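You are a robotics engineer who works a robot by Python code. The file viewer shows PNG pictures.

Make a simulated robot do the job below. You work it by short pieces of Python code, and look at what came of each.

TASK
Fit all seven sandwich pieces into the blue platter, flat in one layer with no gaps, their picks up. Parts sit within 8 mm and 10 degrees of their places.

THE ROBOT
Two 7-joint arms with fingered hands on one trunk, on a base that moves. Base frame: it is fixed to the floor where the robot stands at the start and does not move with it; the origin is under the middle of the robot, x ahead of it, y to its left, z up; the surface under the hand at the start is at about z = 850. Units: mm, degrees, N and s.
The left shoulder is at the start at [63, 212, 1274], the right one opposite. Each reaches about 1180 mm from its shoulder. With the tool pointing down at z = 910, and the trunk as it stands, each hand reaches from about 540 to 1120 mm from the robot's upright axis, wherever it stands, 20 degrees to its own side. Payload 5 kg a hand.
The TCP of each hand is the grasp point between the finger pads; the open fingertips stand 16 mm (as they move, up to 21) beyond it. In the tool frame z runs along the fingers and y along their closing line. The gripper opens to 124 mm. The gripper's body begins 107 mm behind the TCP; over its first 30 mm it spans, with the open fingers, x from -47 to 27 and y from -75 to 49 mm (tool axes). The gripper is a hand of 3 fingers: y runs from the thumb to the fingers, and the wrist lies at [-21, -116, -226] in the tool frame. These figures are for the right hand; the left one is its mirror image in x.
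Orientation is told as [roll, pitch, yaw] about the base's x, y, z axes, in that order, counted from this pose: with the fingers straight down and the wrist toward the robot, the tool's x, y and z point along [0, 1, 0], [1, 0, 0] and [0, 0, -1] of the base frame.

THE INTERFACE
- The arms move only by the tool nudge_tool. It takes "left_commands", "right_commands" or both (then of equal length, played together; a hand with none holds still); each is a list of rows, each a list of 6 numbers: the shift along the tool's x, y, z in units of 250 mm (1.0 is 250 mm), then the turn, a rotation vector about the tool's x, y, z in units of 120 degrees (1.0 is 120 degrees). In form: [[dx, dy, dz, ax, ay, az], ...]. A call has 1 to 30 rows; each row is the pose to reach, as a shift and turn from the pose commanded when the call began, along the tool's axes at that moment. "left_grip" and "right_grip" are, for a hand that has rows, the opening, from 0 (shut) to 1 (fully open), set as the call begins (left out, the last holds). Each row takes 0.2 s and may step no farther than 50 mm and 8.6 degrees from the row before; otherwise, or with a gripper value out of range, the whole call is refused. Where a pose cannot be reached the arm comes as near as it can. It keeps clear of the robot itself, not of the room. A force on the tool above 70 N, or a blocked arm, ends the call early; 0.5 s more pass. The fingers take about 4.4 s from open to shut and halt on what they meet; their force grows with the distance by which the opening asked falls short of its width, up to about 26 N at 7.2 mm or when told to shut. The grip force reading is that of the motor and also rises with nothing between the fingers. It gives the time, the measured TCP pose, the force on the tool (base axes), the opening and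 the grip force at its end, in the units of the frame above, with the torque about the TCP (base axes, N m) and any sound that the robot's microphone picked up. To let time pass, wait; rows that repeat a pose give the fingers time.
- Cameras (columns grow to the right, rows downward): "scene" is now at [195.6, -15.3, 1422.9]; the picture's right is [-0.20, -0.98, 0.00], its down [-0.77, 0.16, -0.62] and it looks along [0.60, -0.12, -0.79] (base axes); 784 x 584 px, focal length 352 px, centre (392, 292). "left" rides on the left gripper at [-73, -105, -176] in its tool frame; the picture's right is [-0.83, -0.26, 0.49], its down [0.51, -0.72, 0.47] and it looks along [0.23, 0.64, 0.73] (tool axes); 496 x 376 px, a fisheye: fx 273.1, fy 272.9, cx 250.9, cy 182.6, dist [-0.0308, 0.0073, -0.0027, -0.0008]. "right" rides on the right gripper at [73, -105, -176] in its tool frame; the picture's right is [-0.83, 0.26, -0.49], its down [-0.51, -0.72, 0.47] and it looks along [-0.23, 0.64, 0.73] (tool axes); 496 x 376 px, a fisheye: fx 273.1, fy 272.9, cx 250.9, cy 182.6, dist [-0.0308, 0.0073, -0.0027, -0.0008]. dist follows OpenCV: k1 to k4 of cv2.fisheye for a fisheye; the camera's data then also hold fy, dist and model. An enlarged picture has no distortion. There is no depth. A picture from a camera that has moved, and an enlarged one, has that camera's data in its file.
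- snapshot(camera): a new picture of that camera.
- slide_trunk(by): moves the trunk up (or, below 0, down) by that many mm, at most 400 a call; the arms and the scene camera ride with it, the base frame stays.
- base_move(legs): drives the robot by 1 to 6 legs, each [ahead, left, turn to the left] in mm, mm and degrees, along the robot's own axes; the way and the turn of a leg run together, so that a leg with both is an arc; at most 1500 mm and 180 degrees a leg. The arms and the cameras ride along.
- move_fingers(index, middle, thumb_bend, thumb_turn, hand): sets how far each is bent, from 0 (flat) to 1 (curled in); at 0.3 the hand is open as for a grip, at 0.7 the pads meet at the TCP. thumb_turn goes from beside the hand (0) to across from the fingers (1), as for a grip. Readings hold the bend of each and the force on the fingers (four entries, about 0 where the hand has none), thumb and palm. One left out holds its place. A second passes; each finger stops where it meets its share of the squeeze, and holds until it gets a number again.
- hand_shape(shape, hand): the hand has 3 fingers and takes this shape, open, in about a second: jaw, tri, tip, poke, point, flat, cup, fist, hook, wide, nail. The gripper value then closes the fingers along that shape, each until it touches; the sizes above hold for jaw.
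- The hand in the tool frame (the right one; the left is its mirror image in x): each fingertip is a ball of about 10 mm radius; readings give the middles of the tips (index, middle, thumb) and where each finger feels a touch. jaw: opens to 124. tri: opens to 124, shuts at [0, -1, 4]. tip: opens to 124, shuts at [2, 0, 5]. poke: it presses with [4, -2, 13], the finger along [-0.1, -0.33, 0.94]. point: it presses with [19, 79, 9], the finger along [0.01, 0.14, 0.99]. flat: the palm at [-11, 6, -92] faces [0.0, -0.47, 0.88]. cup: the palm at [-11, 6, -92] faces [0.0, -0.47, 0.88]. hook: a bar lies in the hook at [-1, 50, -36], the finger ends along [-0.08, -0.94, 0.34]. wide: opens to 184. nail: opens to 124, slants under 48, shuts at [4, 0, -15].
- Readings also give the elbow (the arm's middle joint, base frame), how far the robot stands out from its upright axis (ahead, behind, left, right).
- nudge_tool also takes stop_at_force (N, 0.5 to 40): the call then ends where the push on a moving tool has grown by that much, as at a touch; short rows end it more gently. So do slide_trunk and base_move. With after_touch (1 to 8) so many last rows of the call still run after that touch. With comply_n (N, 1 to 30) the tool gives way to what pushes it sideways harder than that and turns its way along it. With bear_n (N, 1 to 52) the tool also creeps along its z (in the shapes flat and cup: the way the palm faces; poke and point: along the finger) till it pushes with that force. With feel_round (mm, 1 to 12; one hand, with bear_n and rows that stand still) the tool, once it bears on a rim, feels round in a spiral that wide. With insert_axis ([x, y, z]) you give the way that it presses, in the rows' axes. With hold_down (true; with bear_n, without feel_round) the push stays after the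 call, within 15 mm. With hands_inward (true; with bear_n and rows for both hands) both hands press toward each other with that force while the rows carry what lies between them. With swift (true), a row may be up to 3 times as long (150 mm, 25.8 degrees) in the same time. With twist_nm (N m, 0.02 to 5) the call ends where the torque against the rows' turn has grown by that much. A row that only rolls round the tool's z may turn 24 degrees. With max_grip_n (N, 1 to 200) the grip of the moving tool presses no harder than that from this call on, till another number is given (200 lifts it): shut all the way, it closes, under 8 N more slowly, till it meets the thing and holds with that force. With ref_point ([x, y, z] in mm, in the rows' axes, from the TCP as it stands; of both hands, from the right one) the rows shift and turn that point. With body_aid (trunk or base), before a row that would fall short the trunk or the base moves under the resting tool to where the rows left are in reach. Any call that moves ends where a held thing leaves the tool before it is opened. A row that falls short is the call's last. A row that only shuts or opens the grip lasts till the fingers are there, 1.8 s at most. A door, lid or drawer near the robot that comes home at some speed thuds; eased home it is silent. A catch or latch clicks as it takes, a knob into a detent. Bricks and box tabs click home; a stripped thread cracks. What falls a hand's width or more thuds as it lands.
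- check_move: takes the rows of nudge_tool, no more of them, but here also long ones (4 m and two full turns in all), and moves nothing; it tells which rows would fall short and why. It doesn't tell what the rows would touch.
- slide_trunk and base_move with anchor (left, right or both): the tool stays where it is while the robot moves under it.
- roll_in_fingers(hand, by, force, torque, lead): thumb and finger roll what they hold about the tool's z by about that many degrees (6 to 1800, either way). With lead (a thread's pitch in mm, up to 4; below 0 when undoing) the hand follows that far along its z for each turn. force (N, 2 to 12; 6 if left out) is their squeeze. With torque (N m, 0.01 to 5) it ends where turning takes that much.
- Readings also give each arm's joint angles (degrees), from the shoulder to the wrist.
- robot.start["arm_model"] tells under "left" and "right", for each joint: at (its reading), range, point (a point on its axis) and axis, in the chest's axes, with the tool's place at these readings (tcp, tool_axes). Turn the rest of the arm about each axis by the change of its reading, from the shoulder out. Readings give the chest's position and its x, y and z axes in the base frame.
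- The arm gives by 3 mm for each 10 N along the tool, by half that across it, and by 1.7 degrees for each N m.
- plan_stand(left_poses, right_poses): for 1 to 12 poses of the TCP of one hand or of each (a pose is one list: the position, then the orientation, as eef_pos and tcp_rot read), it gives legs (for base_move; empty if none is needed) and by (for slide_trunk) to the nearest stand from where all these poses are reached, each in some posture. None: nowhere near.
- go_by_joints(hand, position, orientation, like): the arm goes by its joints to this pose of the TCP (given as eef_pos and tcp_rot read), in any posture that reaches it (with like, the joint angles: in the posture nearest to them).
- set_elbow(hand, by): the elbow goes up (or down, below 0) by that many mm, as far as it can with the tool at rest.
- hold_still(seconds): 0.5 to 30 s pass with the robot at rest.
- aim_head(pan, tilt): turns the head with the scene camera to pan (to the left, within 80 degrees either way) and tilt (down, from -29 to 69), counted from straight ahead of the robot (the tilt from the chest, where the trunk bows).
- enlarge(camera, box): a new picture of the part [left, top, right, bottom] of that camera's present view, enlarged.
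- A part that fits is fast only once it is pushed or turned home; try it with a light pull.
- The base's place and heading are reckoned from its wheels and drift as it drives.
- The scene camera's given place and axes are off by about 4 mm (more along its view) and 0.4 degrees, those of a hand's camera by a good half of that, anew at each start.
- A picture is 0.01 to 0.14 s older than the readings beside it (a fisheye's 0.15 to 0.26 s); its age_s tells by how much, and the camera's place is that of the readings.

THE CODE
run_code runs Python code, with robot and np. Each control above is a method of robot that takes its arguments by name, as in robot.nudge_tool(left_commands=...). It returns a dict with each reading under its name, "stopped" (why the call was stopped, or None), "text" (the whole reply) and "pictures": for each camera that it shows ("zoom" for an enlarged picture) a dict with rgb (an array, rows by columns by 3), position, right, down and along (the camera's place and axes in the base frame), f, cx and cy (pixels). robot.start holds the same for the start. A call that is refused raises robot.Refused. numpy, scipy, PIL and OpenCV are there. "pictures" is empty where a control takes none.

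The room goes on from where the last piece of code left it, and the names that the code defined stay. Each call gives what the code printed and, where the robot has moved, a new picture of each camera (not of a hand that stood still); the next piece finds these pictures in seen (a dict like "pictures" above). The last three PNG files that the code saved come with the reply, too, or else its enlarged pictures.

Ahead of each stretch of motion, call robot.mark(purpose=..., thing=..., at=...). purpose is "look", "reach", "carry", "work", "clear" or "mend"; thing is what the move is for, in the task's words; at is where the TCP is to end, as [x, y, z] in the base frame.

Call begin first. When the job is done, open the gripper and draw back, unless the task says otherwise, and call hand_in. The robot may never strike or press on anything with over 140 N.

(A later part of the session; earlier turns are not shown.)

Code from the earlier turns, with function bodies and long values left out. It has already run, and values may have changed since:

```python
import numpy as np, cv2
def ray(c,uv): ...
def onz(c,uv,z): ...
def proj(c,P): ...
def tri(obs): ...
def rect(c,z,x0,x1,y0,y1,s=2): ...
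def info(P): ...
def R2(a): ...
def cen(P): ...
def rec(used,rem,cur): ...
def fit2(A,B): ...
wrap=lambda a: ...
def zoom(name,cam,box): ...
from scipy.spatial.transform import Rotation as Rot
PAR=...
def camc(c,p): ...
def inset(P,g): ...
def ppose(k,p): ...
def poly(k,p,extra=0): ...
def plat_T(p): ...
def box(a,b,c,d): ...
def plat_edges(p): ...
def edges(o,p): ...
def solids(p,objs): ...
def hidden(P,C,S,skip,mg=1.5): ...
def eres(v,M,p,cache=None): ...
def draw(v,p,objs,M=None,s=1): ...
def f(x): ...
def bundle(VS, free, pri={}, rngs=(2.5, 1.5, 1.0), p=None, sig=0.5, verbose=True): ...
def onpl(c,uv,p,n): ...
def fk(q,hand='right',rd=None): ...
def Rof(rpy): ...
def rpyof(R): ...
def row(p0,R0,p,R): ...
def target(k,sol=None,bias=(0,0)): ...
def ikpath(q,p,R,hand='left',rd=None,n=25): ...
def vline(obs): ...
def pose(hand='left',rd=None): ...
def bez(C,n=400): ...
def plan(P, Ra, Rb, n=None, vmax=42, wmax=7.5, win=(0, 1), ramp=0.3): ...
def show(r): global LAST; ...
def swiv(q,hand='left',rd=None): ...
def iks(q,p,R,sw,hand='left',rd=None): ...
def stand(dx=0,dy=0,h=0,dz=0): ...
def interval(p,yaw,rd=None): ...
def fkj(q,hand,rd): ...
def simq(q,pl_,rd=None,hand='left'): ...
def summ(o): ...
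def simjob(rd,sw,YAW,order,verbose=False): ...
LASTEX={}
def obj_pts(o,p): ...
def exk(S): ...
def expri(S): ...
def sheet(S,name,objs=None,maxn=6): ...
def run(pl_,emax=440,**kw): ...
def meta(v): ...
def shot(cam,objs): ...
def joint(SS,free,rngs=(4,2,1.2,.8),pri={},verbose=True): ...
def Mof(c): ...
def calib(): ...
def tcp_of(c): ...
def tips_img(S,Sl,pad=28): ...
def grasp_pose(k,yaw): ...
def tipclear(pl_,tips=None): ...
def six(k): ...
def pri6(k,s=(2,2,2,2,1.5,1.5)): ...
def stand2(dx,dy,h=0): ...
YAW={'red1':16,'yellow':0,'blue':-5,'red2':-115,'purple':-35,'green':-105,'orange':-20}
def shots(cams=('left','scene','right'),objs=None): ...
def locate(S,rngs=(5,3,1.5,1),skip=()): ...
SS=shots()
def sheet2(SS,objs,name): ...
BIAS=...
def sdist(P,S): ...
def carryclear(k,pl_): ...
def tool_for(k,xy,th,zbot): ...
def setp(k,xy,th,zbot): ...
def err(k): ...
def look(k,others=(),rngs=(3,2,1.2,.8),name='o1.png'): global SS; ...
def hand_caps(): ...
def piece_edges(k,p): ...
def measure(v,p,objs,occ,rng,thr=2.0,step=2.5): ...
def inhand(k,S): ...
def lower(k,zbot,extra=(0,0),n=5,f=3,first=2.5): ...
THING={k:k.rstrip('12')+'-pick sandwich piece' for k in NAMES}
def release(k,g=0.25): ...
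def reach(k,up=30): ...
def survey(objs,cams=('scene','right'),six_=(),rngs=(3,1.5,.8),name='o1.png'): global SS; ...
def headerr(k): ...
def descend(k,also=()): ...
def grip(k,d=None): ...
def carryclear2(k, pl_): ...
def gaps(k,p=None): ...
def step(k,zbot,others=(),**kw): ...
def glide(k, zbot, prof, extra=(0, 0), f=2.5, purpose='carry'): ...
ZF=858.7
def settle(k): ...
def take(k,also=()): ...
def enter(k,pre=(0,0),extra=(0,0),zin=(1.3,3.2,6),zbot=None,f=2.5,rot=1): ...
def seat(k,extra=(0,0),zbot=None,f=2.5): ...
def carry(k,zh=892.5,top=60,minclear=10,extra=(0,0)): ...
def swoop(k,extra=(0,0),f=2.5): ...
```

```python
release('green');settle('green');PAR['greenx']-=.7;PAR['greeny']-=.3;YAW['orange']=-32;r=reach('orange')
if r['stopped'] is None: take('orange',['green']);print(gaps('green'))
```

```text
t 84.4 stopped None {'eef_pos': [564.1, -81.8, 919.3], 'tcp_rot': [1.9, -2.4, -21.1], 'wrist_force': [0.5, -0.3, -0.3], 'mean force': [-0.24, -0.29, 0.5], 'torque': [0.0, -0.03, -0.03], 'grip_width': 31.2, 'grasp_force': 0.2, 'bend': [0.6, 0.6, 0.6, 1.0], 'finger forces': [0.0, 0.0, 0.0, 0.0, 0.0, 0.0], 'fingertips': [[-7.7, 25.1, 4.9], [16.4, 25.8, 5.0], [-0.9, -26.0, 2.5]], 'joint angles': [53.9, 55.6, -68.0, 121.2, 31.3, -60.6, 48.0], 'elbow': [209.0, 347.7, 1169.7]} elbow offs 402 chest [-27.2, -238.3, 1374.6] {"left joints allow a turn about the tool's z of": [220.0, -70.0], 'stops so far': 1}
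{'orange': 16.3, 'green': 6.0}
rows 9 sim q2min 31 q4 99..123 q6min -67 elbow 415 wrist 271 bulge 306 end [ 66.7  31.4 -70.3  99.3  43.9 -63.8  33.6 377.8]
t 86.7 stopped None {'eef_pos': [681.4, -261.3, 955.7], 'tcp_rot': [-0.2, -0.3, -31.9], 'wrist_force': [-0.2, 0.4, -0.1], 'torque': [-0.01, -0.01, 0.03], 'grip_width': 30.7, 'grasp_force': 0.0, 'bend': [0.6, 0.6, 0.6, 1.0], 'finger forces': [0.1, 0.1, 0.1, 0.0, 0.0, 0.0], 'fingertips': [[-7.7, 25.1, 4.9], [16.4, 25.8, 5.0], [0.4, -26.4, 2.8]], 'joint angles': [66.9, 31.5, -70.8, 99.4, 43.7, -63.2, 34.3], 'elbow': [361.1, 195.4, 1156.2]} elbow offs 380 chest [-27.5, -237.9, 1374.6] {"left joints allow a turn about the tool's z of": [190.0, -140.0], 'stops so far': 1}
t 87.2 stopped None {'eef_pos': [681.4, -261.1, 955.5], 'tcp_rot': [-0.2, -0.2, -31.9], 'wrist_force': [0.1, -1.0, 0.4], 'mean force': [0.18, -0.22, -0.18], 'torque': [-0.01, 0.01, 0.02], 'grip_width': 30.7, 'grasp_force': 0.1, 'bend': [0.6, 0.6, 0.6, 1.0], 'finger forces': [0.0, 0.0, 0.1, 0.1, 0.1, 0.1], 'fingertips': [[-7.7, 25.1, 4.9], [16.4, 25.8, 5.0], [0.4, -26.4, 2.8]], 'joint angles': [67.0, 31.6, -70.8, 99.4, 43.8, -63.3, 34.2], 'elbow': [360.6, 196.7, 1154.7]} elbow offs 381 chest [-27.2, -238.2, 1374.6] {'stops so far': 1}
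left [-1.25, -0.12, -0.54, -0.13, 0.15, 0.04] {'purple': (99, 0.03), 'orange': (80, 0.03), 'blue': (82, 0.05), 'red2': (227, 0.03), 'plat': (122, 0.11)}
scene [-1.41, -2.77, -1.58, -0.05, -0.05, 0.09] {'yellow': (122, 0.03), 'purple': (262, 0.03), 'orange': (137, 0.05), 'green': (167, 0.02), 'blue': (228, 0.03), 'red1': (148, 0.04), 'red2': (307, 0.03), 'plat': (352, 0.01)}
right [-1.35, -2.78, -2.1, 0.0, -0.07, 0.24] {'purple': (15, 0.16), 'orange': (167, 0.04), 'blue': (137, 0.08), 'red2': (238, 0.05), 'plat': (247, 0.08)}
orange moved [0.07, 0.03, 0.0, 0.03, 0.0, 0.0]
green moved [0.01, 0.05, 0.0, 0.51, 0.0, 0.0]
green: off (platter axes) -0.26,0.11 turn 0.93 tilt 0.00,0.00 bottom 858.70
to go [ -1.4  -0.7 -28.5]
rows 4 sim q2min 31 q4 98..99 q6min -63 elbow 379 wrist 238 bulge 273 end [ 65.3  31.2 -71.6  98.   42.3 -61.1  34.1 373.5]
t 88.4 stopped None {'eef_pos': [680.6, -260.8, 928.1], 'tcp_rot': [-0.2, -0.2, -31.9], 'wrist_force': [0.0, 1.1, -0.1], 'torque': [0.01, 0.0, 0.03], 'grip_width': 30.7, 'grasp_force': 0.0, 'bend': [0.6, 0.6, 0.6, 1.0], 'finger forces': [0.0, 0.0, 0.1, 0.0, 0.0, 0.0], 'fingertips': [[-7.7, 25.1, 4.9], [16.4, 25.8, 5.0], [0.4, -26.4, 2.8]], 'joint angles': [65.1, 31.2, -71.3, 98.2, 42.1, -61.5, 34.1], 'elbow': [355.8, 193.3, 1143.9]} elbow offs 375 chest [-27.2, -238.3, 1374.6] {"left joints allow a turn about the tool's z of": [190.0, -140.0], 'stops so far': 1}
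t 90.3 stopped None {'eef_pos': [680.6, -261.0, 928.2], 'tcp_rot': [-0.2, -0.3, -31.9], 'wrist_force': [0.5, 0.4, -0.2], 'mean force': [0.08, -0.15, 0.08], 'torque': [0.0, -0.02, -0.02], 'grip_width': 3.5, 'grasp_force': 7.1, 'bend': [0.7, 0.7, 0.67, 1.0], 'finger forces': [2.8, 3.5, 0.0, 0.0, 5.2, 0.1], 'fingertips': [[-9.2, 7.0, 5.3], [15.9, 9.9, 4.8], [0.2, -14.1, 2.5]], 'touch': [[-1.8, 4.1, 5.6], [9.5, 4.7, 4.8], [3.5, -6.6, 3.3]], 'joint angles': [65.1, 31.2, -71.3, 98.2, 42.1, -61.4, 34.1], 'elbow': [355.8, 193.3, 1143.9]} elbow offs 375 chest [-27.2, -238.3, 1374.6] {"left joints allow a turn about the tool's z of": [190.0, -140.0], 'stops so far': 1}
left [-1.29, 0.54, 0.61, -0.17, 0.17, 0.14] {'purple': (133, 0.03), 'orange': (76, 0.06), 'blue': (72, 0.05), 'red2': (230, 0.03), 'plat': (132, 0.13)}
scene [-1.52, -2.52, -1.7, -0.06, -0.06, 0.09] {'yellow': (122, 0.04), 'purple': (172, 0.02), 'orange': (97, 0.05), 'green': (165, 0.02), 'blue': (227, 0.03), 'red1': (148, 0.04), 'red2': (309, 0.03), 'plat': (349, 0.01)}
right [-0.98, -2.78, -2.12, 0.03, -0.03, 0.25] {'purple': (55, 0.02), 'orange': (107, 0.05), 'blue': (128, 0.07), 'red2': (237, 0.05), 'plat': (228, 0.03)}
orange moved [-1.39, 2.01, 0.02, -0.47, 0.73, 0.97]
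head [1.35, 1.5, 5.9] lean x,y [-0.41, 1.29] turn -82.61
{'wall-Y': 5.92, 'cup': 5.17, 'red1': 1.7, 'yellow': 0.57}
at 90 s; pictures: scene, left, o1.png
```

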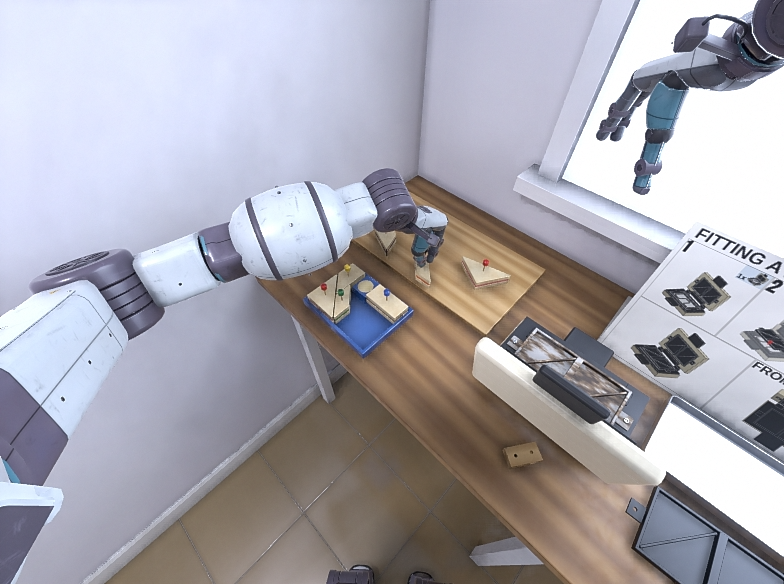

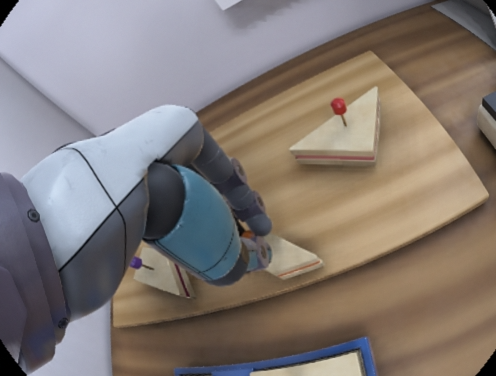

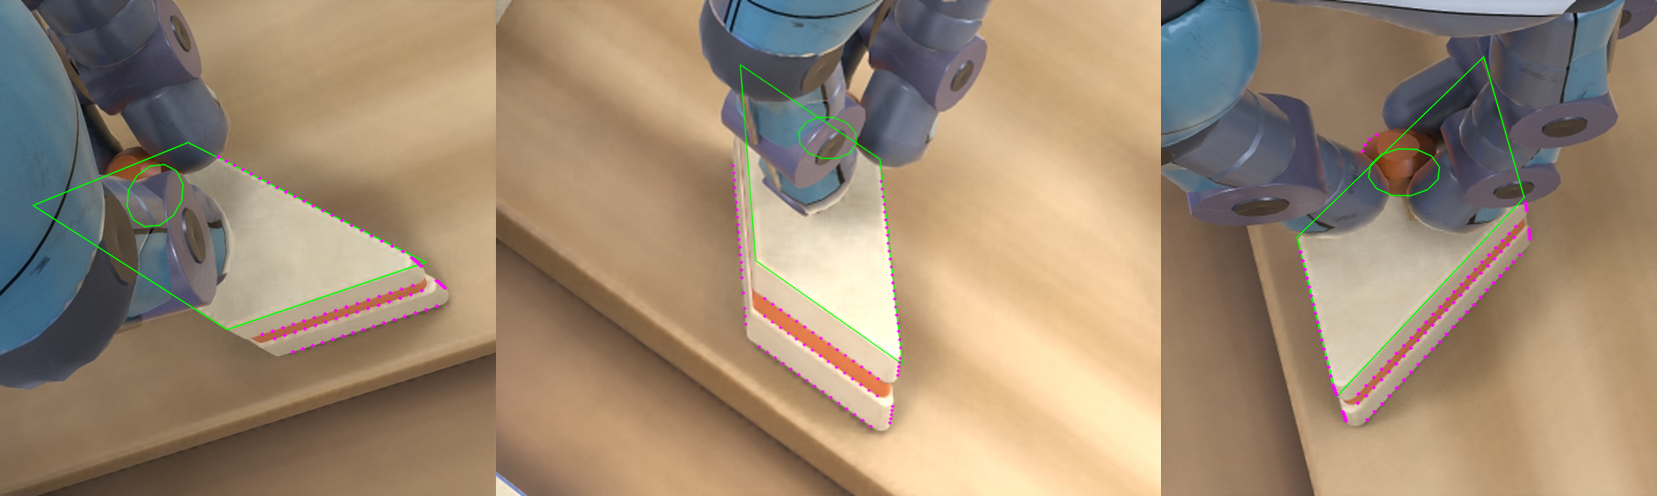

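```python
BIAS['orange']=(-1.1,-.1);carry('orange',zh=880,extra=(17,-6.5))
```

```text
top 84 {'yellow': 19.4, 'green': 8.7, 'blue': 8.2, 'plat': 7.6} {'yellow': 23.7, 'green': 19.9, 'blue': 11.6} end rpy [ -0.3  -1.5 -32.1]
rows 10 sim q2min 31 q4 99..123 q6min -67 elbow 419 wrist 262 bulge 299 end [ 57.6  53.7 -68.7 121.5  41.3 -58.3  37.3 411. ]
t 92.9 stopped None {'eef_pos': [554.5, -122.0, 943.5], 'tcp_rot': [-0.4, -1.5, -32.3], 'wrist_force': [0.8, -0.6, 0.6], 'torque': [0.0, -0.06, -0.01], 'grip_width': 2.1, 'grasp_force': 7.0, 'bend': [0.7, 0.7, 0.68, 1.0], 'finger forces': [4.5, 5.5, 0.0, 0.0, 5.7, 0.0], 'fingertips': [[-8.3, 7.2, 5.6], [15.9, 9.9, 4.8], [0.4, -14.1, 3.7]], 'touch': [[-0.5, 3.9, 4.4], [9.7, 4.4, 4.2], [3.0, -5.5, 4.1]], 'joint angles': [57.4, 53.8, -68.7, 121.2, 41.6, -58.2, 36.8], 'elbow': [232.7, 337.3, 1179.4]} elbow offs 409 chest [-28.4, -238.0, 1374.6] {"left joints allow a turn about the tool's z of": [210.0, -120.0], 'stops so far': 1}
t 93.4 stopped None {'eef_pos': [554.7, -122.3, 943.5], 'tcp_rot': [-0.4, -1.5, -32.4], 'wrist_force': [0.3, -0.6, -0.9], 'mean force': [-0.17, 0.02, -0.29], 'torque': [0.0, 0.02, 0.02], 'grip_width': 2.1, 'grasp_force': 7.0, 'bend': [0.7, 0.7, 0.68, 1.0], 'finger forces': [4.4, 5.5, 0.0, 0.0, 5.8, 0.0], 'fingertips': [[-8.3, 7.2, 5.6], [15.9, 9.9, 4.8], [0.4, -14.1, 3.7]], 'touch': [[-1.4, 4.6, 5.1], [9.6, 4.7, 5.0], [3.8, -6.3, 3.5]], 'joint angles': [57.4, 53.8, -68.7, 121.3, 41.6, -58.2, 36.8], 'elbow': [232.7, 337.3, 1179.4]} elbow offs 409 chest [-28.1, -238.1, 1374.5] {'stops so far': 1}
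left [-1.49, -1.11, -0.41, -0.14, -0.01, 0.12] {'orange': (76, 0.03), 'green': (76, 0.02), 'blue': (170, 0.03), 'red1': (74, 0.05), 'red2': (313, 0.05), 'plat': (76, 0.02)}
scene [-1.55, -2.45, -1.94, -0.06, -0.07, 0.08] {'purple': (262, 0.02), 'orange': (89, 0.03), 'green': (79, 0.02), 'blue': (213, 0.02), 'red1': (120, 0.07), 'red2': (307, 0.03), 'plat': (295, 0.07)}
right [-0.96, -2.59, -2.02, -0.0, -0.02, 0.25] {'purple': (193, 0.04), 'blue': (137, 0.08), 'red2': (238, 0.05), 'plat': (239, 0.04)}
orange: off (platter axes) 16.80,-5.83 turn 3.49 tilt -1.68,0.30 bottom 879.96
head [1.7, 1.22, 5.86] lean x,y [1.15, 0.62] turn -86.28 {}
at 93 s; pictures: scene, left, o1.png
```

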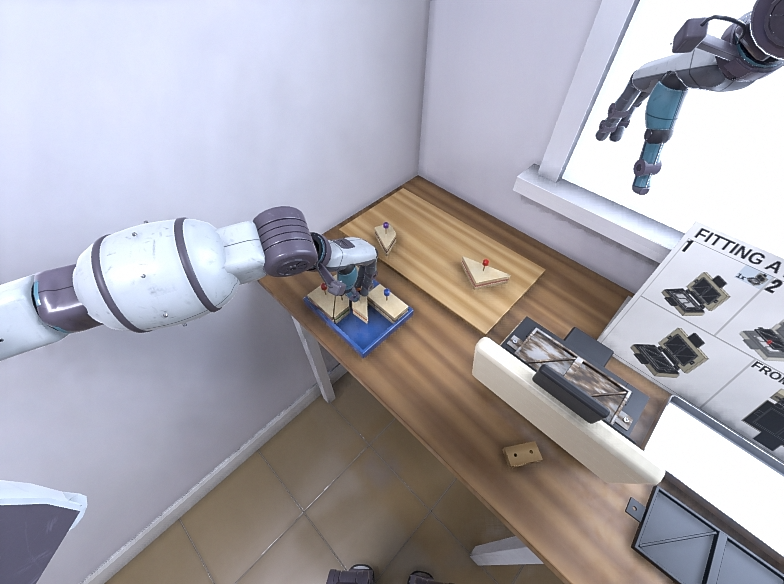

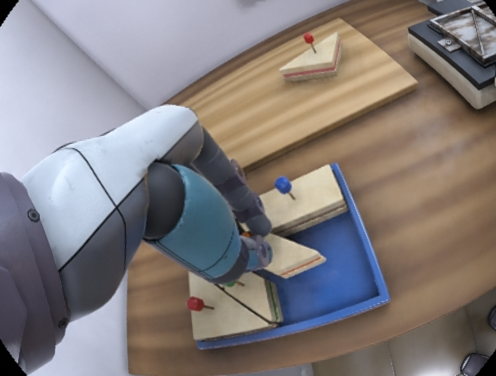

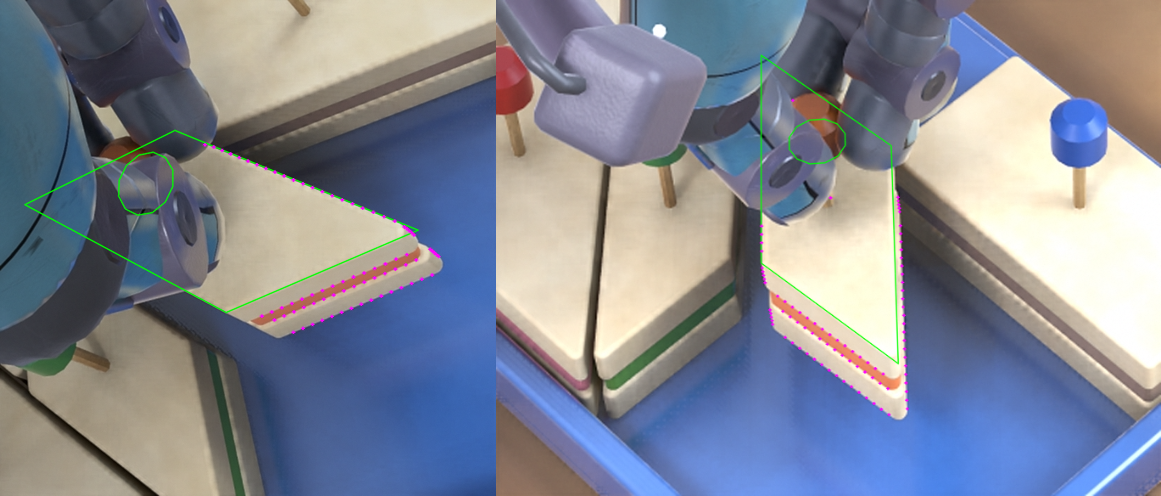

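```python
r=swoop('orange',extra=(-.3,0))
```

```text
cmd [-16.4   6.1] -21.324989243329696 [ 1.7 -0.3 -3.5]
{'orange': -9.1, 'green': 11.2}
rows 8 sim q2min 53 q4 117..121 q6min -57 elbow 411 wrist 282 bulge 315 end [ 57.9  53.4 -70.2 117.5  43.6 -54.8  30.5 411. ]
t 95.3 stopped None {'eef_pos': [569.7, -114.3, 922.9], 'tcp_rot': [1.5, -0.8, -35.6], 'wrist_force': [-0.4, 0.1, 0.4], 'torque': [0.0, 0.0, -0.01], 'grip_width': 2.2, 'grasp_force': 7.3, 'bend': [0.7, 0.7, 0.68, 1.0], 'finger forces': [4.4, 5.4, 0.0, 0.0, 5.7, 0.1], 'fingertips': [[-8.3, 7.2, 5.6], [15.9, 9.9, 4.8], [0.4, -14.1, 3.7]], 'touch': [[-0.7, 3.8, 4.7], [9.9, 4.6, 5.1], [2.8, -5.7, 3.8]], 'joint angles': [57.6, 53.2, -69.9, 117.5, 43.1, -55.4, 30.8], 'elbow': [235.7, 336.9, 1173.8]} elbow offs 410 chest [-28.3, -238.1, 1374.6] {"left joints allow a turn about the tool's z of": [210.0, -80.0], 'stops so far': 1}
t 95.8 stopped None {'eef_pos': [569.7, -114.4, 922.9], 'tcp_rot': [1.5, -0.8, -35.6], 'wrist_force': [-0.3, -0.6, -0.4], 'mean force': [-0.43, 0.11, 0.91], 'torque': [0.02, 0.03, 0.02], 'grip_width': 2.2, 'grasp_force': 6.5, 'bend': [0.7, 0.7, 0.68, 1.0], 'finger forces': [4.3, 5.5, 0.0, 0.0, 5.8, 0.1], 'fingertips': [[-8.3, 7.2, 5.6], [15.9, 9.9, 4.8], [0.4, -14.1, 3.7]], 'touch': [[-0.7, 4.0, 4.6], [9.4, 5.9, 4.9], [2.5, -6.0, 3.9]], 'joint angles': [57.6, 53.2, -69.9, 117.5, 43.1, -55.4, 30.8], 'elbow': [235.7, 336.9, 1173.8]} elbow offs 410 chest [-28.2, -238.1, 1374.5] {'stops so far': 1}
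left [-0.78, -2.5, 0.26, -0.23, 0.08, 0.12] {'orange': (76, 0.01), 'green': (79, 0.02), 'blue': (206, 0.04), 'red1': (74, 0.02), 'red2': (314, 0.04), 'plat': (93, 0.04)}
scene [-1.62, -2.4, -1.9, -0.06, -0.07, 0.08] {'purple': (262, 0.02), 'orange': (86, 0.02), 'green': (78, 0.02), 'blue': (230, 0.03), 'red1': (99, 0.06), 'red2': (307, 0.03), 'plat': (299, 0.07)}
right [-1.09, -2.56, -1.92, 0.0, -0.03, 0.25] {'purple': (194, 0.04), 'blue': (136, 0.08), 'red2': (238, 0.05), 'plat': (242, 0.04)}
orange: off (platter axes) -0.68,0.08 turn 0.19 tilt 0.01,0.14 bottom 858.79
head [1.67, 1.29, 6.17] lean x,y [1.31, 0.67] turn -86.25 {'cup': 1.13, 'yellow': 4.28, 'blue': 4.93, 'green': 1.01}
hand went [-16.7   6.3] -20.9 [ 1.8 -0.3 -3.3]
at 96 s; pictures: scene, left, o1.png
```

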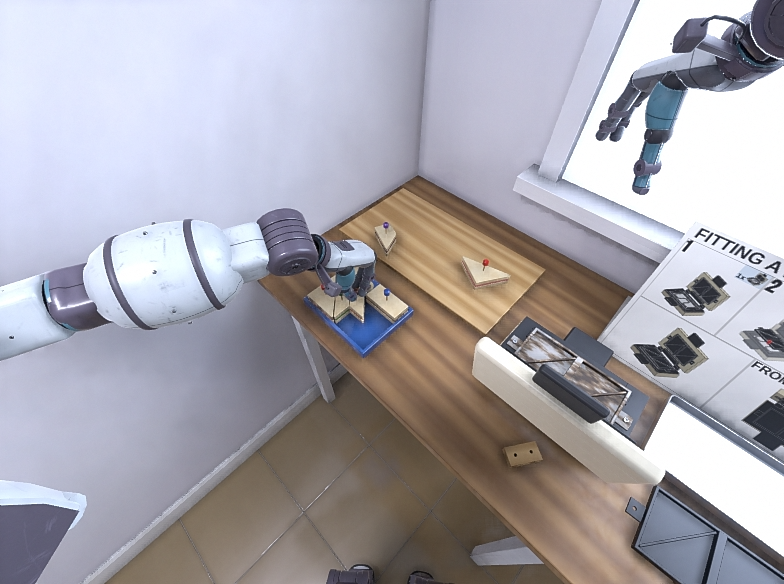

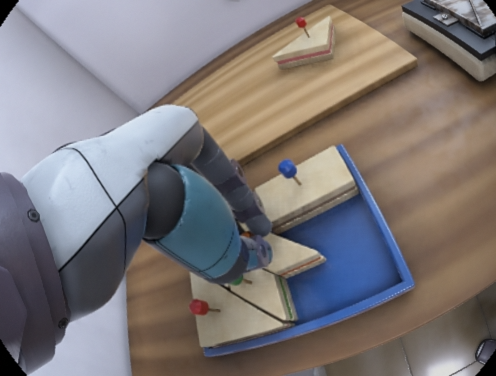

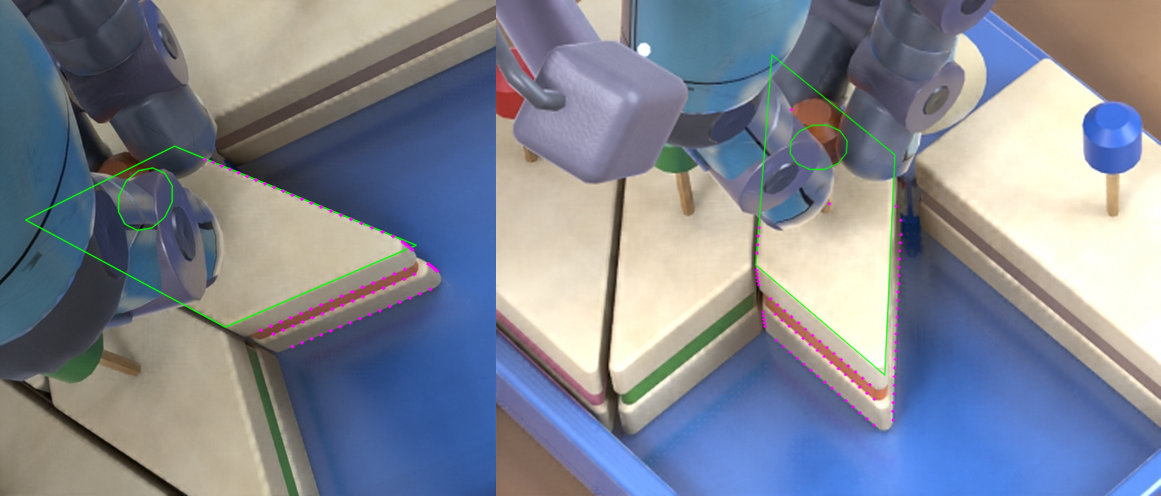

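```python
release('orange');settle('orange');YAW['purple']=-55;r=reach('purple')
if r['stopped'] is None: take('purple',['orange','green']);print(gaps('orange'))
```

```text
t 97.3 stopped None {'eef_pos': [569.8, -114.4, 922.7], 'tcp_rot': [1.5, -0.8, -35.6], 'wrist_force': [-0.7, 0.7, -0.5], 'mean force': [-0.43, 0.4, 0.3], 'torque': [0.01, 0.0, 0.01], 'grip_width': 31.3, 'grasp_force': 0.0, 'bend': [0.6, 0.6, 0.59, 1.0], 'finger forces': [0.1, 0.0, 0.0, 0.0, 0.0, 0.0], 'fingertips': [[-8.5, 24.3, 5.4], [15.4, 25.0, 5.0], [0.3, -27.3, 3.0]], 'joint angles': [57.6, 53.2, -69.9, 117.5, 43.1, -55.4, 30.8], 'elbow': [235.7, 336.9, 1173.8]} elbow offs 410 chest [-28.1, -238.1, 1374.5] {"left joints allow a turn about the tool's z of": [210.0, -80.0], 'stops so far': 1}
{'purple': 15.8, 'orange': 7.5, 'green': 12.7}
rows 9 sim q2min 32 q4 75..119 q6min -57 elbow 423 wrist 432 bulge 431 end [ 72.5  32.5 -69.3  75.1  79.3 -54.4 -20.1 394.4]
t 99.7 stopped None {'eef_pos': [786.6, -158.2, 954.8], 'tcp_rot': [-0.2, -0.1, -55.1], 'wrist_force': [0.1, 0.6, -0.5], 'torque': [0.01, 0.02, -0.02], 'grip_width': 31.2, 'grasp_force': 0.0, 'bend': [0.6, 0.6, 0.6, 1.0], 'finger forces': [0.0, 0.1, 0.0, 0.0, 0.1, 0.0], 'fingertips': [[-8.5, 24.3, 5.4], [15.4, 25.0, 5.0], [-0.4, -25.8, 2.1]], 'joint angles': [72.6, 32.6, -69.5, 75.5, 79.4, -54.3, -19.8], 'elbow': [377.1, 200.2, 1195.4]} elbow offs 394 chest [-28.1, -237.9, 1375.3] {"left joints allow a turn about the tool's z of": [80.0, -190.0], 'stops so far': 1}
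t 100.2 stopped None {'eef_pos': [786.7, -158.1, 954.8], 'tcp_rot': [-0.2, -0.1, -55.0], 'wrist_force': [0.6, 0.7, 0.1], 'mean force': [0.16, 0.05, 0.39], 'torque': [-0.01, -0.03, 0.0], 'grip_width': 31.2, 'grasp_force': 0.0, 'bend': [0.6, 0.6, 0.6, 1.0], 'finger forces': [0.1, 0.1, 0.0, 0.0, 0.0, 0.1], 'fingertips': [[-8.5, 24.3, 5.4], [15.4, 25.0, 5.0], [-0.4, -25.8, 2.1]], 'joint angles': [72.5, 32.6, -69.5, 75.5, 79.4, -54.2, -19.8], 'elbow': [377.1, 200.2, 1195.4]} elbow offs 394 chest [-28.2, -237.7, 1375.3] {'stops so far': 1}
left [-0.0, -0.83, -0.85, -0.08, 0.17, 0.09] {'yellow': (121, 0.05), 'purple': (114, 0.02), 'orange': (117, 0.02), 'green': (52, 0.03), 'blue': (77, 0.06), 'red2': (233, 0.04), 'plat': (118, 0.01)}
scene [-1.85, -2.38, -1.96, -0.06, -0.09, 0.08] {'yellow': (119, 0.04), 'purple': (261, 0.02), 'orange': (168, 0.02), 'green': (138, 0.02), 'blue': (219, 0.03), 'red1': (147, 0.04), 'red2': (306, 0.03), 'plat': (348, 0.07)}
right [-0.98, -2.73, -1.92, 0.02, -0.03, 0.25] {'purple': (176, 0.03), 'blue': (137, 0.09), 'red2': (237, 0.04), 'plat': (243, 0.07)}
purple moved [0.05, -0.02, 0.0, -0.03, 0.0, 0.0]
orange moved [0.08, 0.13, 0.0, 0.01, 0.0, 0.0]
orange: off (platter axes) -0.83,0.06 turn 0.20 tilt 0.00,0.00 bottom 858.70
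green moved [0.02, 0.01, 0.0, 0.04, 0.0, 0.0]
green: off (platter axes) -0.29,0.12 turn 0.96 tilt 0.00,0.00 bottom 858.70
to go [  2.3   1.7 -28. ]
rows 4 sim q2min 32 q4 73..75 q6min -54 elbow 394 wrist 433 bulge 431 end [ 71.   31.8 -69.8  73.3  79.4 -52.5 -21.7 388.9]
t 101.3 stopped None {'eef_pos': [791.9, -156.0, 928.1], 'tcp_rot': [-0.2, -0.1, -55.0], 'wrist_force': [0.1, -0.4, -0.1], 'torque': [-0.01, -0.01, 0.0], 'grip_width': 31.2, 'grasp_force': 0.1, 'bend': [0.6, 0.6, 0.6, 1.0], 'finger forces': [0.0, 0.0, 0.0, 0.0, 0.0, 0.0], 'fingertips': [[-8.5, 24.3, 5.4], [15.4, 25.0, 5.0], [-0.4, -25.8, 2.1]], 'joint angles': [71.0, 31.5, -69.4, 72.9, 79.4, -52.8, -22.1], 'elbow': [376.3, 193.5, 1182.9]} elbow offs 388 chest [-28.1, -237.8, 1375.3] {"left joints allow a turn about the tool's z of": [70.0, -190.0], 'stops so far': 1}
t 103.0 stopped None {'eef_pos': [792.8, -155.6, 926.7], 'tcp_rot': [-0.2, -0.1, -55.0], 'wrist_force': [0.0, 0.0, -0.6], 'mean force': [0.11, 0.08, 0.18], 'torque': [0.04, -0.02, 0.0], 'grip_width': 4.9, 'grasp_force': 7.1, 'bend': [0.7, 0.7, 0.67, 1.0], 'finger forces': [3.2, 3.0, 0.0, 0.0, 5.7, 0.1], 'fingertips': [[-9.1, 10.2, 4.7], [15.3, 8.0, 5.0], [-1.5, -13.8, 3.0]], 'touch': [[-2.5, 5.9, 3.5], [9.1, 3.8, 5.0], [0.6, -5.3, 2.9]], 'joint angles': [70.9, 31.5, -69.4, 72.9, 79.4, -52.7, -22.1], 'elbow': [376.3, 193.5, 1182.9]} elbow offs 388 chest [-28.0, -237.8, 1375.2] {"left joints allow a turn about the tool's z of": [70.0, -190.0], 'stops so far': 1}
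left [-0.75, -1.3, 0.78, -0.14, 0.12, 0.11] {'yellow': (140, 0.06), 'purple': (121, 0.07), 'orange': (84, 0.05), 'green': (11, 0.01), 'blue': (62, 0.06), 'red2': (235, 0.05), 'plat': (114, 0.07)}
scene [-1.64, -3.27, -1.55, -0.02, -0.06, 0.12] {'yellow': (119, 0.04), 'purple': (215, 0.07), 'orange': (166, 0.02), 'green': (135, 0.02), 'blue': (218, 0.04), 'red1': (147, 0.03), 'red2': (308, 0.04), 'plat': (348, 0.01)}
right [-0.49, -2.41, -1.6, -0.01, 0.04, 0.25] {'purple': (126, 0.03), 'blue': (137, 0.09), 'red2': (237, 0.04), 'plat': (244, 0.07)}
purple moved [-0.16, 0.57, -0.16, 0.41, -0.04, 0.07]
head [-0.42, 1.16, 5.12] lean x,y [-0.26, -0.06] turn -172.16
{'cup': 1.1, 'yellow': 4.09, 'blue': 5.04, 'green': 0.9}
at 103 s; pictures: scene, left, o1.png
```

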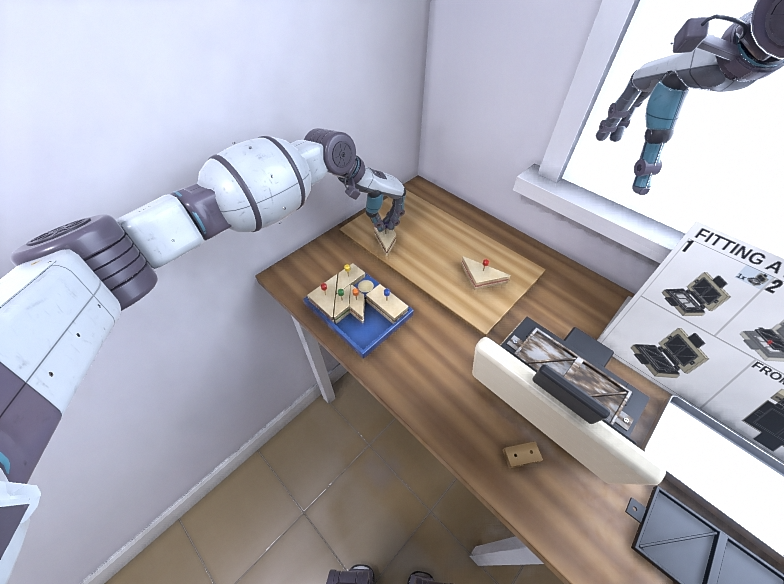

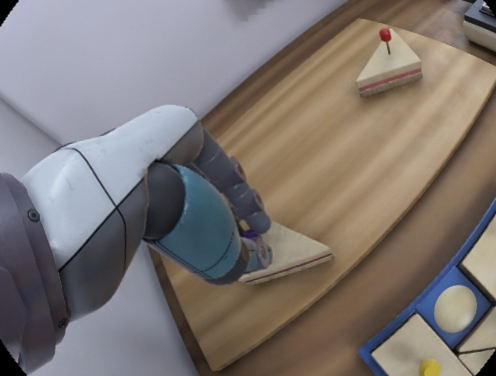

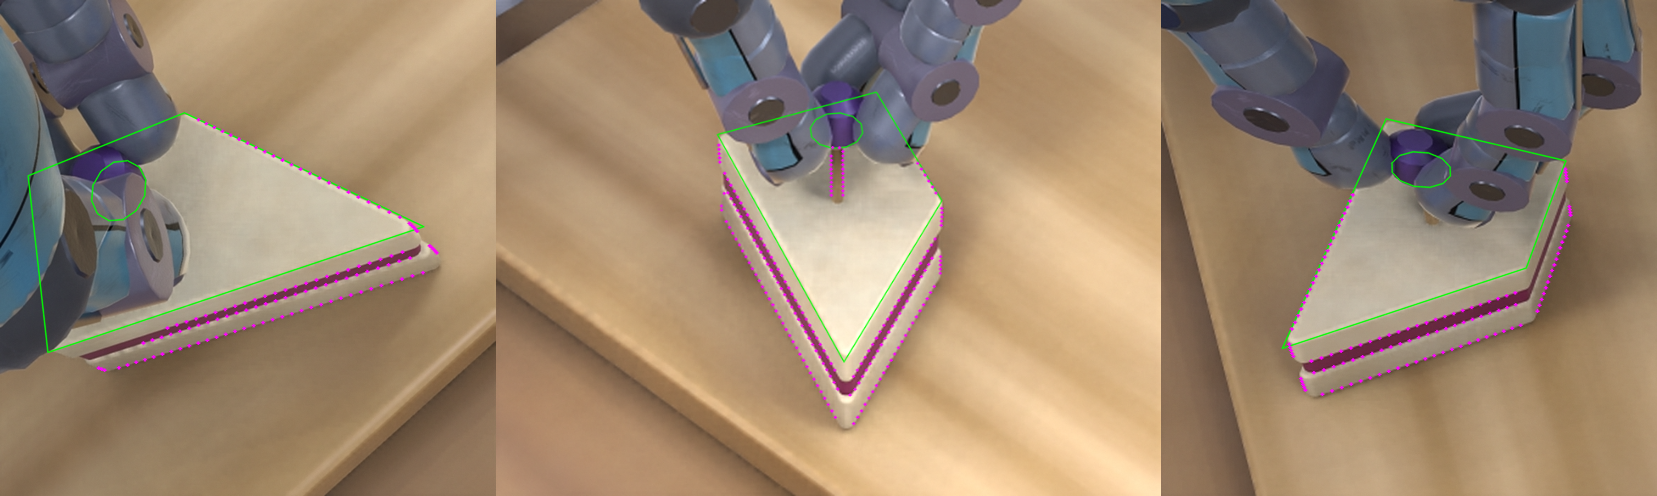

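```python
BIAS['purple']=(-1.1,-.45);carry('purple',zh=880,extra=(7,-7))
```

```text
top 108 {'orange': 9.0, 'green': 7.7, 'red1': 4.3, 'plat': 8.3} {'orange': 10.7, 'green': 16.0, 'red1': 18.8} end rpy [ -0.1  -0.1 -31.6]
rows 15 sim q2min 32 q4 73..130 q6min -63 elbow 431 wrist 433 bulge 431 end [ 57.3  58.1 -72.  128.3  38.4 -59.4  42.5 413.5]
t 106.5 stopped None {'eef_pos': [499.3, -110.4, 941.4], 'tcp_rot': [-0.1, 0.3, -31.5], 'wrist_force': [0.8, 0.1, -1.3], 'torque': [0.02, 0.0, 0.01], 'grip_width': 3.4, 'grasp_force': 7.1, 'bend': [0.7, 0.7, 0.67, 1.0], 'finger forces': [4.0, 3.3, 0.0, 0.0, 5.3, 0.1], 'fingertips': [[-7.8, 10.3, 5.1], [16.2, 7.8, 5.4], [-1.5, -13.8, 3.0]], 'touch': [[-2.6, 5.2, 5.1], [9.2, 4.0, 4.7], [1.1, -6.2, 2.7]], 'joint angles': [57.6, 58.1, -72.4, 128.1, 38.8, -59.5, 42.4], 'elbow': [212.7, 361.2, 1193.5]} elbow offs 414 chest [-28.1, -239.3, 1375.3] {"left joints allow a turn about the tool's z of": [220.0, -70.0], 'stops so far': 1}
t 107.0 stopped None {'eef_pos': [499.1, -110.3, 941.3], 'tcp_rot': [-0.1, 0.2, -31.5], 'wrist_force': [0.0, 0.2, 0.2], 'mean force': [0.01, 0.15, -0.52], 'torque': [0.02, -0.03, 0.03], 'grip_width': 3.4, 'grasp_force': 6.7, 'bend': [0.7, 0.7, 0.67, 1.0], 'finger forces': [4.0, 3.2, 0.0, 0.1, 5.3, 0.1], 'fingertips': [[-7.8, 10.3, 5.1], [16.2, 7.8, 5.4], [-1.5, -13.8, 3.0]], 'touch': [[-3.2, 4.9, 4.8], [9.3, 4.2, 4.6], [1.2, -5.9, 2.6]], 'joint angles': [57.5, 58.2, -72.4, 128.1, 38.8, -59.5, 42.4], 'elbow': [212.7, 361.2, 1193.5]} elbow offs 414 chest [-28.1, -239.2, 1375.3] {'stops so far': 1}
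left [0.85, -1.07, -0.16, -0.09, -0.05, 0.05] {'purple': (134, 0.01), 'blue': (141, 0.04), 'red1': (72, 0.07), 'red2': (315, 0.05), 'plat': (68, 0.06)}
scene [-0.91, -2.45, -1.18, -0.08, -0.0, 0.1] {'purple': (105, 0.01), 'orange': (15, 0.06), 'blue': (221, 0.03), 'red2': (308, 0.03), 'plat': (226, 0.01)}
right [-1.17, -2.82, -2.03, 0.02, -0.04, 0.25] {'blue': (137, 0.07), 'red2': (238, 0.05), 'plat': (243, 0.07)}
purple: off (platter axes) 6.33,-6.44 turn 4.94 tilt 0.87,2.11 bottom 879.63
head [-0.24, 1.44, 4.1] lean x,y [0.15, 1.95] turn -177.01 {'wall+X': -1.23, 'wall-Y': -5.7}
at 107 s; pictures: scene, left, o1.png
```

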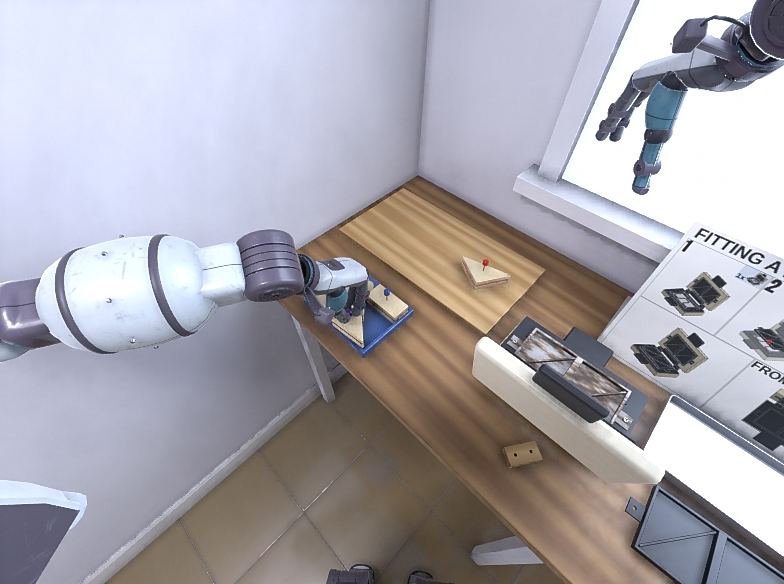

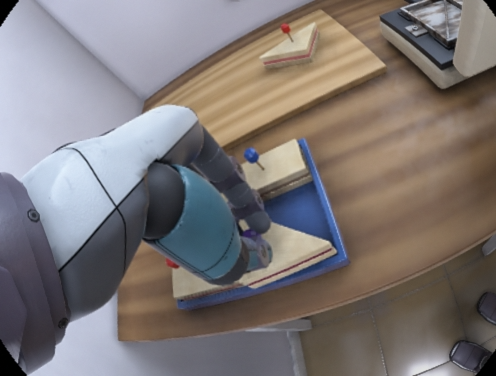

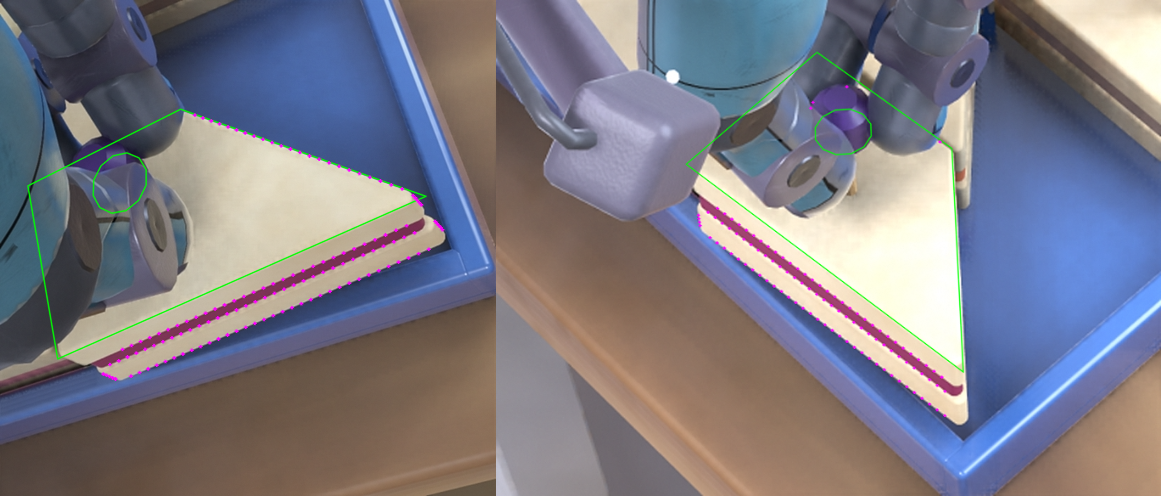

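```python
r=glide('purple',873.7,[(1,.25),(2.6,.6),(4.4,.9)],extra=(1.6,.6))
```

```text
cmd [-4.6  5.4] -6.041174791927688 [-1.  -2.1 -4.9]
rows 5 sim q2min 59 q4 127..128 q6min -58 elbow 413 wrist 249 bulge 289 end [ 57.4  59.1 -73.1 126.6  39.8 -53.5  36.8 413.2]
t 108.3 stopped None {'eef_pos': [507.9, -111.9, 937.0], 'tcp_rot': [0.3, -2.3, -36.7], 'wrist_force': [0.6, -0.4, -0.6], 'torque': [-0.01, 0.02, -0.03], 'grip_width': 3.4, 'grasp_force': 7.3, 'bend': [0.7, 0.7, 0.67, 1.0], 'finger forces': [4.0, 3.3, 0.1, 0.0, 5.3, 0.0], 'fingertips': [[-7.8, 10.3, 5.1], [16.2, 7.8, 5.4], [-1.5, -13.8, 3.0]], 'touch': [[-3.0, 5.5, 4.8], [8.8, 3.8, 5.0], [0.9, -5.4, 4.1]], 'joint angles': [57.3, 59.0, -73.0, 126.7, 39.6, -53.5, 36.7], 'elbow': [206.3, 366.2, 1200.1]} elbow offs 414 chest [-27.9, -239.3, 1375.2] {"left joints allow a turn about the tool's z of": [220.0, -80.0], 'stops so far': 1}
t 108.8 stopped None {'eef_pos': [507.4, -112.1, 937.0], 'tcp_rot': [0.3, -2.3, -36.6], 'wrist_force': [0.2, 0.8, 1.1], 'mean force': [0.09, 0.28, -0.63], 'torque': [0.0, -0.01, -0.02], 'grip_width': 3.4, 'grasp_force': 7.6, 'bend': [0.7, 0.7, 0.67, 1.0], 'finger forces': [3.9, 3.3, 0.0, 0.0, 5.3, 0.1], 'fingertips': [[-7.8, 10.3, 5.1], [16.2, 7.8, 5.4], [-1.5, -13.8, 3.0]], 'touch': [[-3.3, 4.6, 5.2], [9.2, 4.5, 4.7], [1.4, -6.9, 4.1]], 'joint angles': [57.2, 59.0, -73.0, 126.7, 39.6, -53.5, 36.7], 'elbow': [206.3, 366.2, 1200.1]} elbow offs 414 chest [-28.1, -239.2, 1375.3] {'stops so far': 1}
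left [0.21, -1.52, 1.0, -0.22, 0.1, 0.08] {'purple': (135, 0.04), 'blue': (123, 0.06), 'red1': (139, 0.03), 'red2': (315, 0.03), 'plat': (72, 0.05)}
scene [-1.19, -2.02, -1.48, -0.1, -0.03, 0.08] {'purple': (145, 0.03), 'orange': (6, 0.02), 'green': (7, 0.04), 'blue': (211, 0.02), 'red1': (29, 0.04), 'red2': (306, 0.03), 'plat': (252, 0.01)}
right [-1.37, -2.59, -1.81, 0.0, -0.05, 0.24] {'blue': (136, 0.07), 'red2': (237, 0.04), 'plat': (242, 0.06)}
purple: off (platter axes) 2.33,1.52 turn -0.07 tilt -0.06,-0.10 bottom 873.84
red1: off (platter axes) -0.06,0.10 turn 0.25 tilt 0.00,0.00 bottom 858.70
yellow: off (platter axes) 0.01,-0.33 turn 0.25 tilt 0.00,0.00 bottom 858.70
blue: off (platter axes) 0.02,-0.41 turn -0.22 tilt 0.00,0.00 bottom 858.70
green: off (platter axes) 1.52,1.31 turn 0.93 tilt 0.00,0.00 bottom 858.70
orange: off (platter axes) -0.79,0.10 turn 0.20 tilt 0.00,0.00 bottom 858.70
head [-0.29, 1.59, 4.59] lean x,y [0.11, 2.05] turn -177.08 {'wall+X': 4.52, 'wall-Y': 2.85, 'green': 1.58, 'orange': 0.59}
hand went [-3.8  6.4] -5.3 [-1.1 -2.2 -5.1]
at 109 s; pictures: scene, left, o1.png
```

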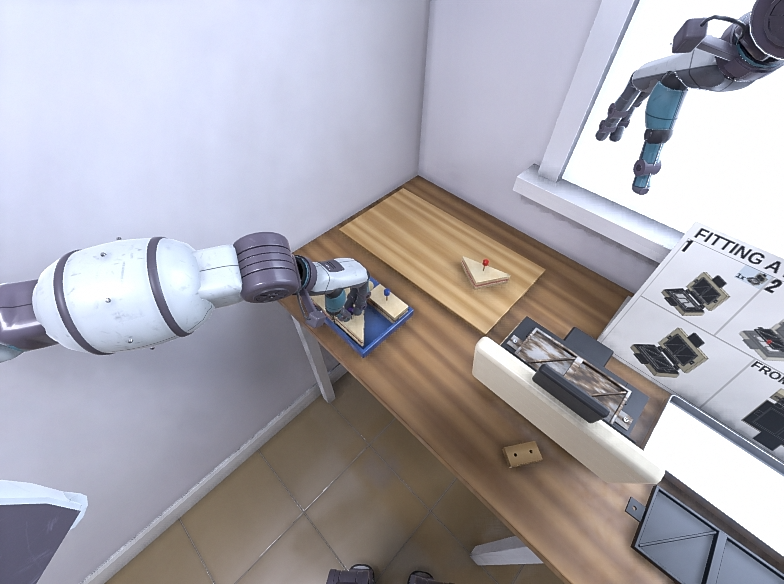

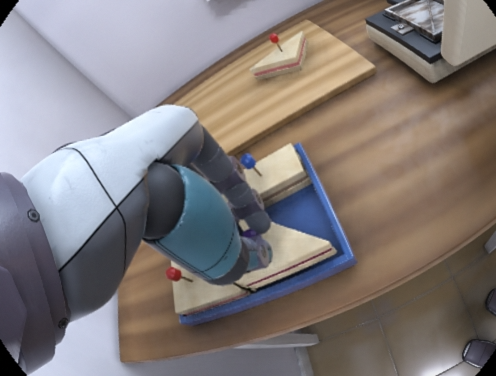

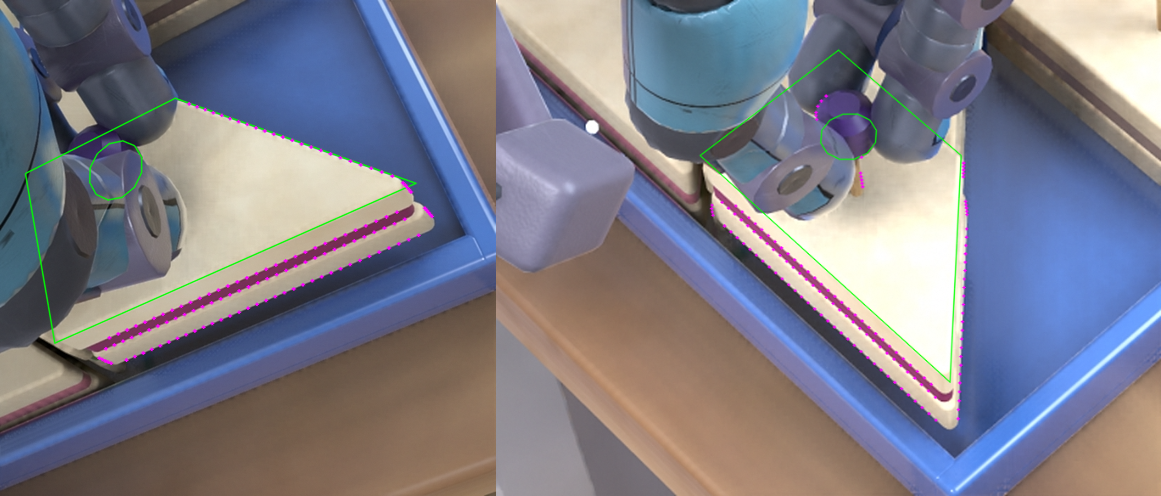

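```python
xy,th=target('green',bias=np.add(BIAS['green'],(-.29,.12)));setp('green',xy,th+.95,ZF)
_look=look
def look(k,others=(),**kw):
    old=dict(PAR);_look(k,others,**kw)
    for o in others:
        n=sum(len(m[2]) for S in SS for v,M in zip(S['V'],S['M']) if v[1]==[o] for m in M)
        if n<70: PAR.update({x:old[x] for x in six(o)});print(o,'hidden: kept as before')
r=enter('purple',pre=(0,-.1))
```

```text
cmd [-2.3 -1.4] -15.23538416565259 [0.1 0.1 0.1]
rows 6 sim q2min 59 q4 126..127 q6min -53 elbow 413 wrist 250 bulge 289 end [ 56.1  58.9 -73.5 125.6  38.3 -52.2  36.7 410.5]
t 110.5 stopped None {'eef_pos': [506.9, -109.2, 921.7], 'tcp_rot': [0.3, -2.3, -36.6], 'wrist_force': [-0.6, 0.1, -0.2], 'torque': [0.01, -0.01, 0.01], 'grip_width': 3.4, 'grasp_force': 8.2, 'bend': [0.7, 0.7, 0.67, 1.0], 'finger forces': [3.9, 3.8, 0.0, 0.1, 6.0, 0.0], 'fingertips': [[-7.8, 10.3, 5.1], [16.2, 7.8, 5.4], [-0.1, -14.3, 2.7]], 'touch': [[-3.1, 4.6, 4.5], [8.9, 3.7, 4.9], [1.4, -5.8, 3.0]], 'joint angles': [56.0, 59.0, -73.2, 125.7, 38.4, -52.1, 36.5], 'elbow': [201.7, 364.6, 1193.9]} elbow offs 410 chest [-28.0, -239.4, 1375.3] {"left joints allow a turn about the tool's z of": [220.0, -80.0], 'stops so far': 1}
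t 111.0 stopped None {'eef_pos': [507.0, -109.1, 921.7], 'tcp_rot': [0.4, -2.3, -36.6], 'wrist_force': [-0.1, 0.8, -0.7], 'mean force': [-0.3, -0.36, -0.28], 'torque': [-0.04, -0.03, 0.0], 'grip_width': 4.5, 'grasp_force': 8.9, 'bend': [0.7, 0.7, 0.67, 1.0], 'finger forces': [5.0, 5.3, 0.0, 0.1, 7.4, 0.1], 'fingertips': [[-7.8, 10.3, 5.1], [16.2, 7.8, 5.4], [-0.1, -14.3, 2.7]], 'touch': [[-2.8, 5.2, 4.0], [9.2, 3.7, 4.7], [1.2, -6.5, 2.8]], 'joint angles': [56.0, 59.0, -73.2, 125.7, 38.4, -52.1, 36.5], 'elbow': [203.1, 367.8, 1191.1]} elbow offs 413 chest [-28.0, -239.3, 1375.2] {'stops so far': 1}
left [0.32, -1.28, 0.37, -0.15, 0.22, 0.06] {'purple': (83, 0.07), 'blue': (122, 0.04), 'red1': (132, 0.02), 'red2': (315, 0.03), 'plat': (77, 0.08)}
scene [-1.14, -1.95, -1.47, -0.1, -0.03, 0.09] {'yellow': (14, 0.01), 'purple': (104, 0.07), 'orange': (10, 0.02), 'green': (2, 0.0), 'blue': (208, 0.02), 'red1': (21, 0.06), 'red2': (306, 0.03), 'plat': (255, 0.01)}
right [-1.51, -2.47, -1.76, -0.01, -0.06, 0.24] {'blue': (136, 0.07), 'red2': (237, 0.04), 'plat': (239, 0.06)}
purple: off (platter axes) 0.12,-0.20 turn -1.33 tilt -0.55,-0.20 bottom 859.57
red1: off (platter axes) 0.10,0.02 turn 0.27 tilt 0.00,0.00 bottom 858.70
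yellow: off (platter axes) 0.12,-0.43 turn 0.20 tilt 0.00,0.00 bottom 858.70
blue: off (platter axes) 0.04,-0.41 turn -0.20 tilt 0.00,0.00 bottom 858.70
green: off (platter axes) -0.28,0.11 turn 0.95 tilt 0.00,0.00 bottom 858.70
orange: off (platter axes) -0.77,0.11 turn 0.17 tilt 0.00,0.00 bottom 858.70
yellow hidden: kept as before
green hidden: kept as before
orange hidden: kept as before
head [-0.23, 1.66, 4.34] lean x,y [0.43, 1.68] turn -175.82 {'wall-Y': 0.19, 'red1': 4.67, 'green': 1.0, 'orange': 1.38}
hand went [-2.3 -2. ] -14.5 [-0. -0.  0.]
at 111 s; pictures: scene, left, o1.png
```

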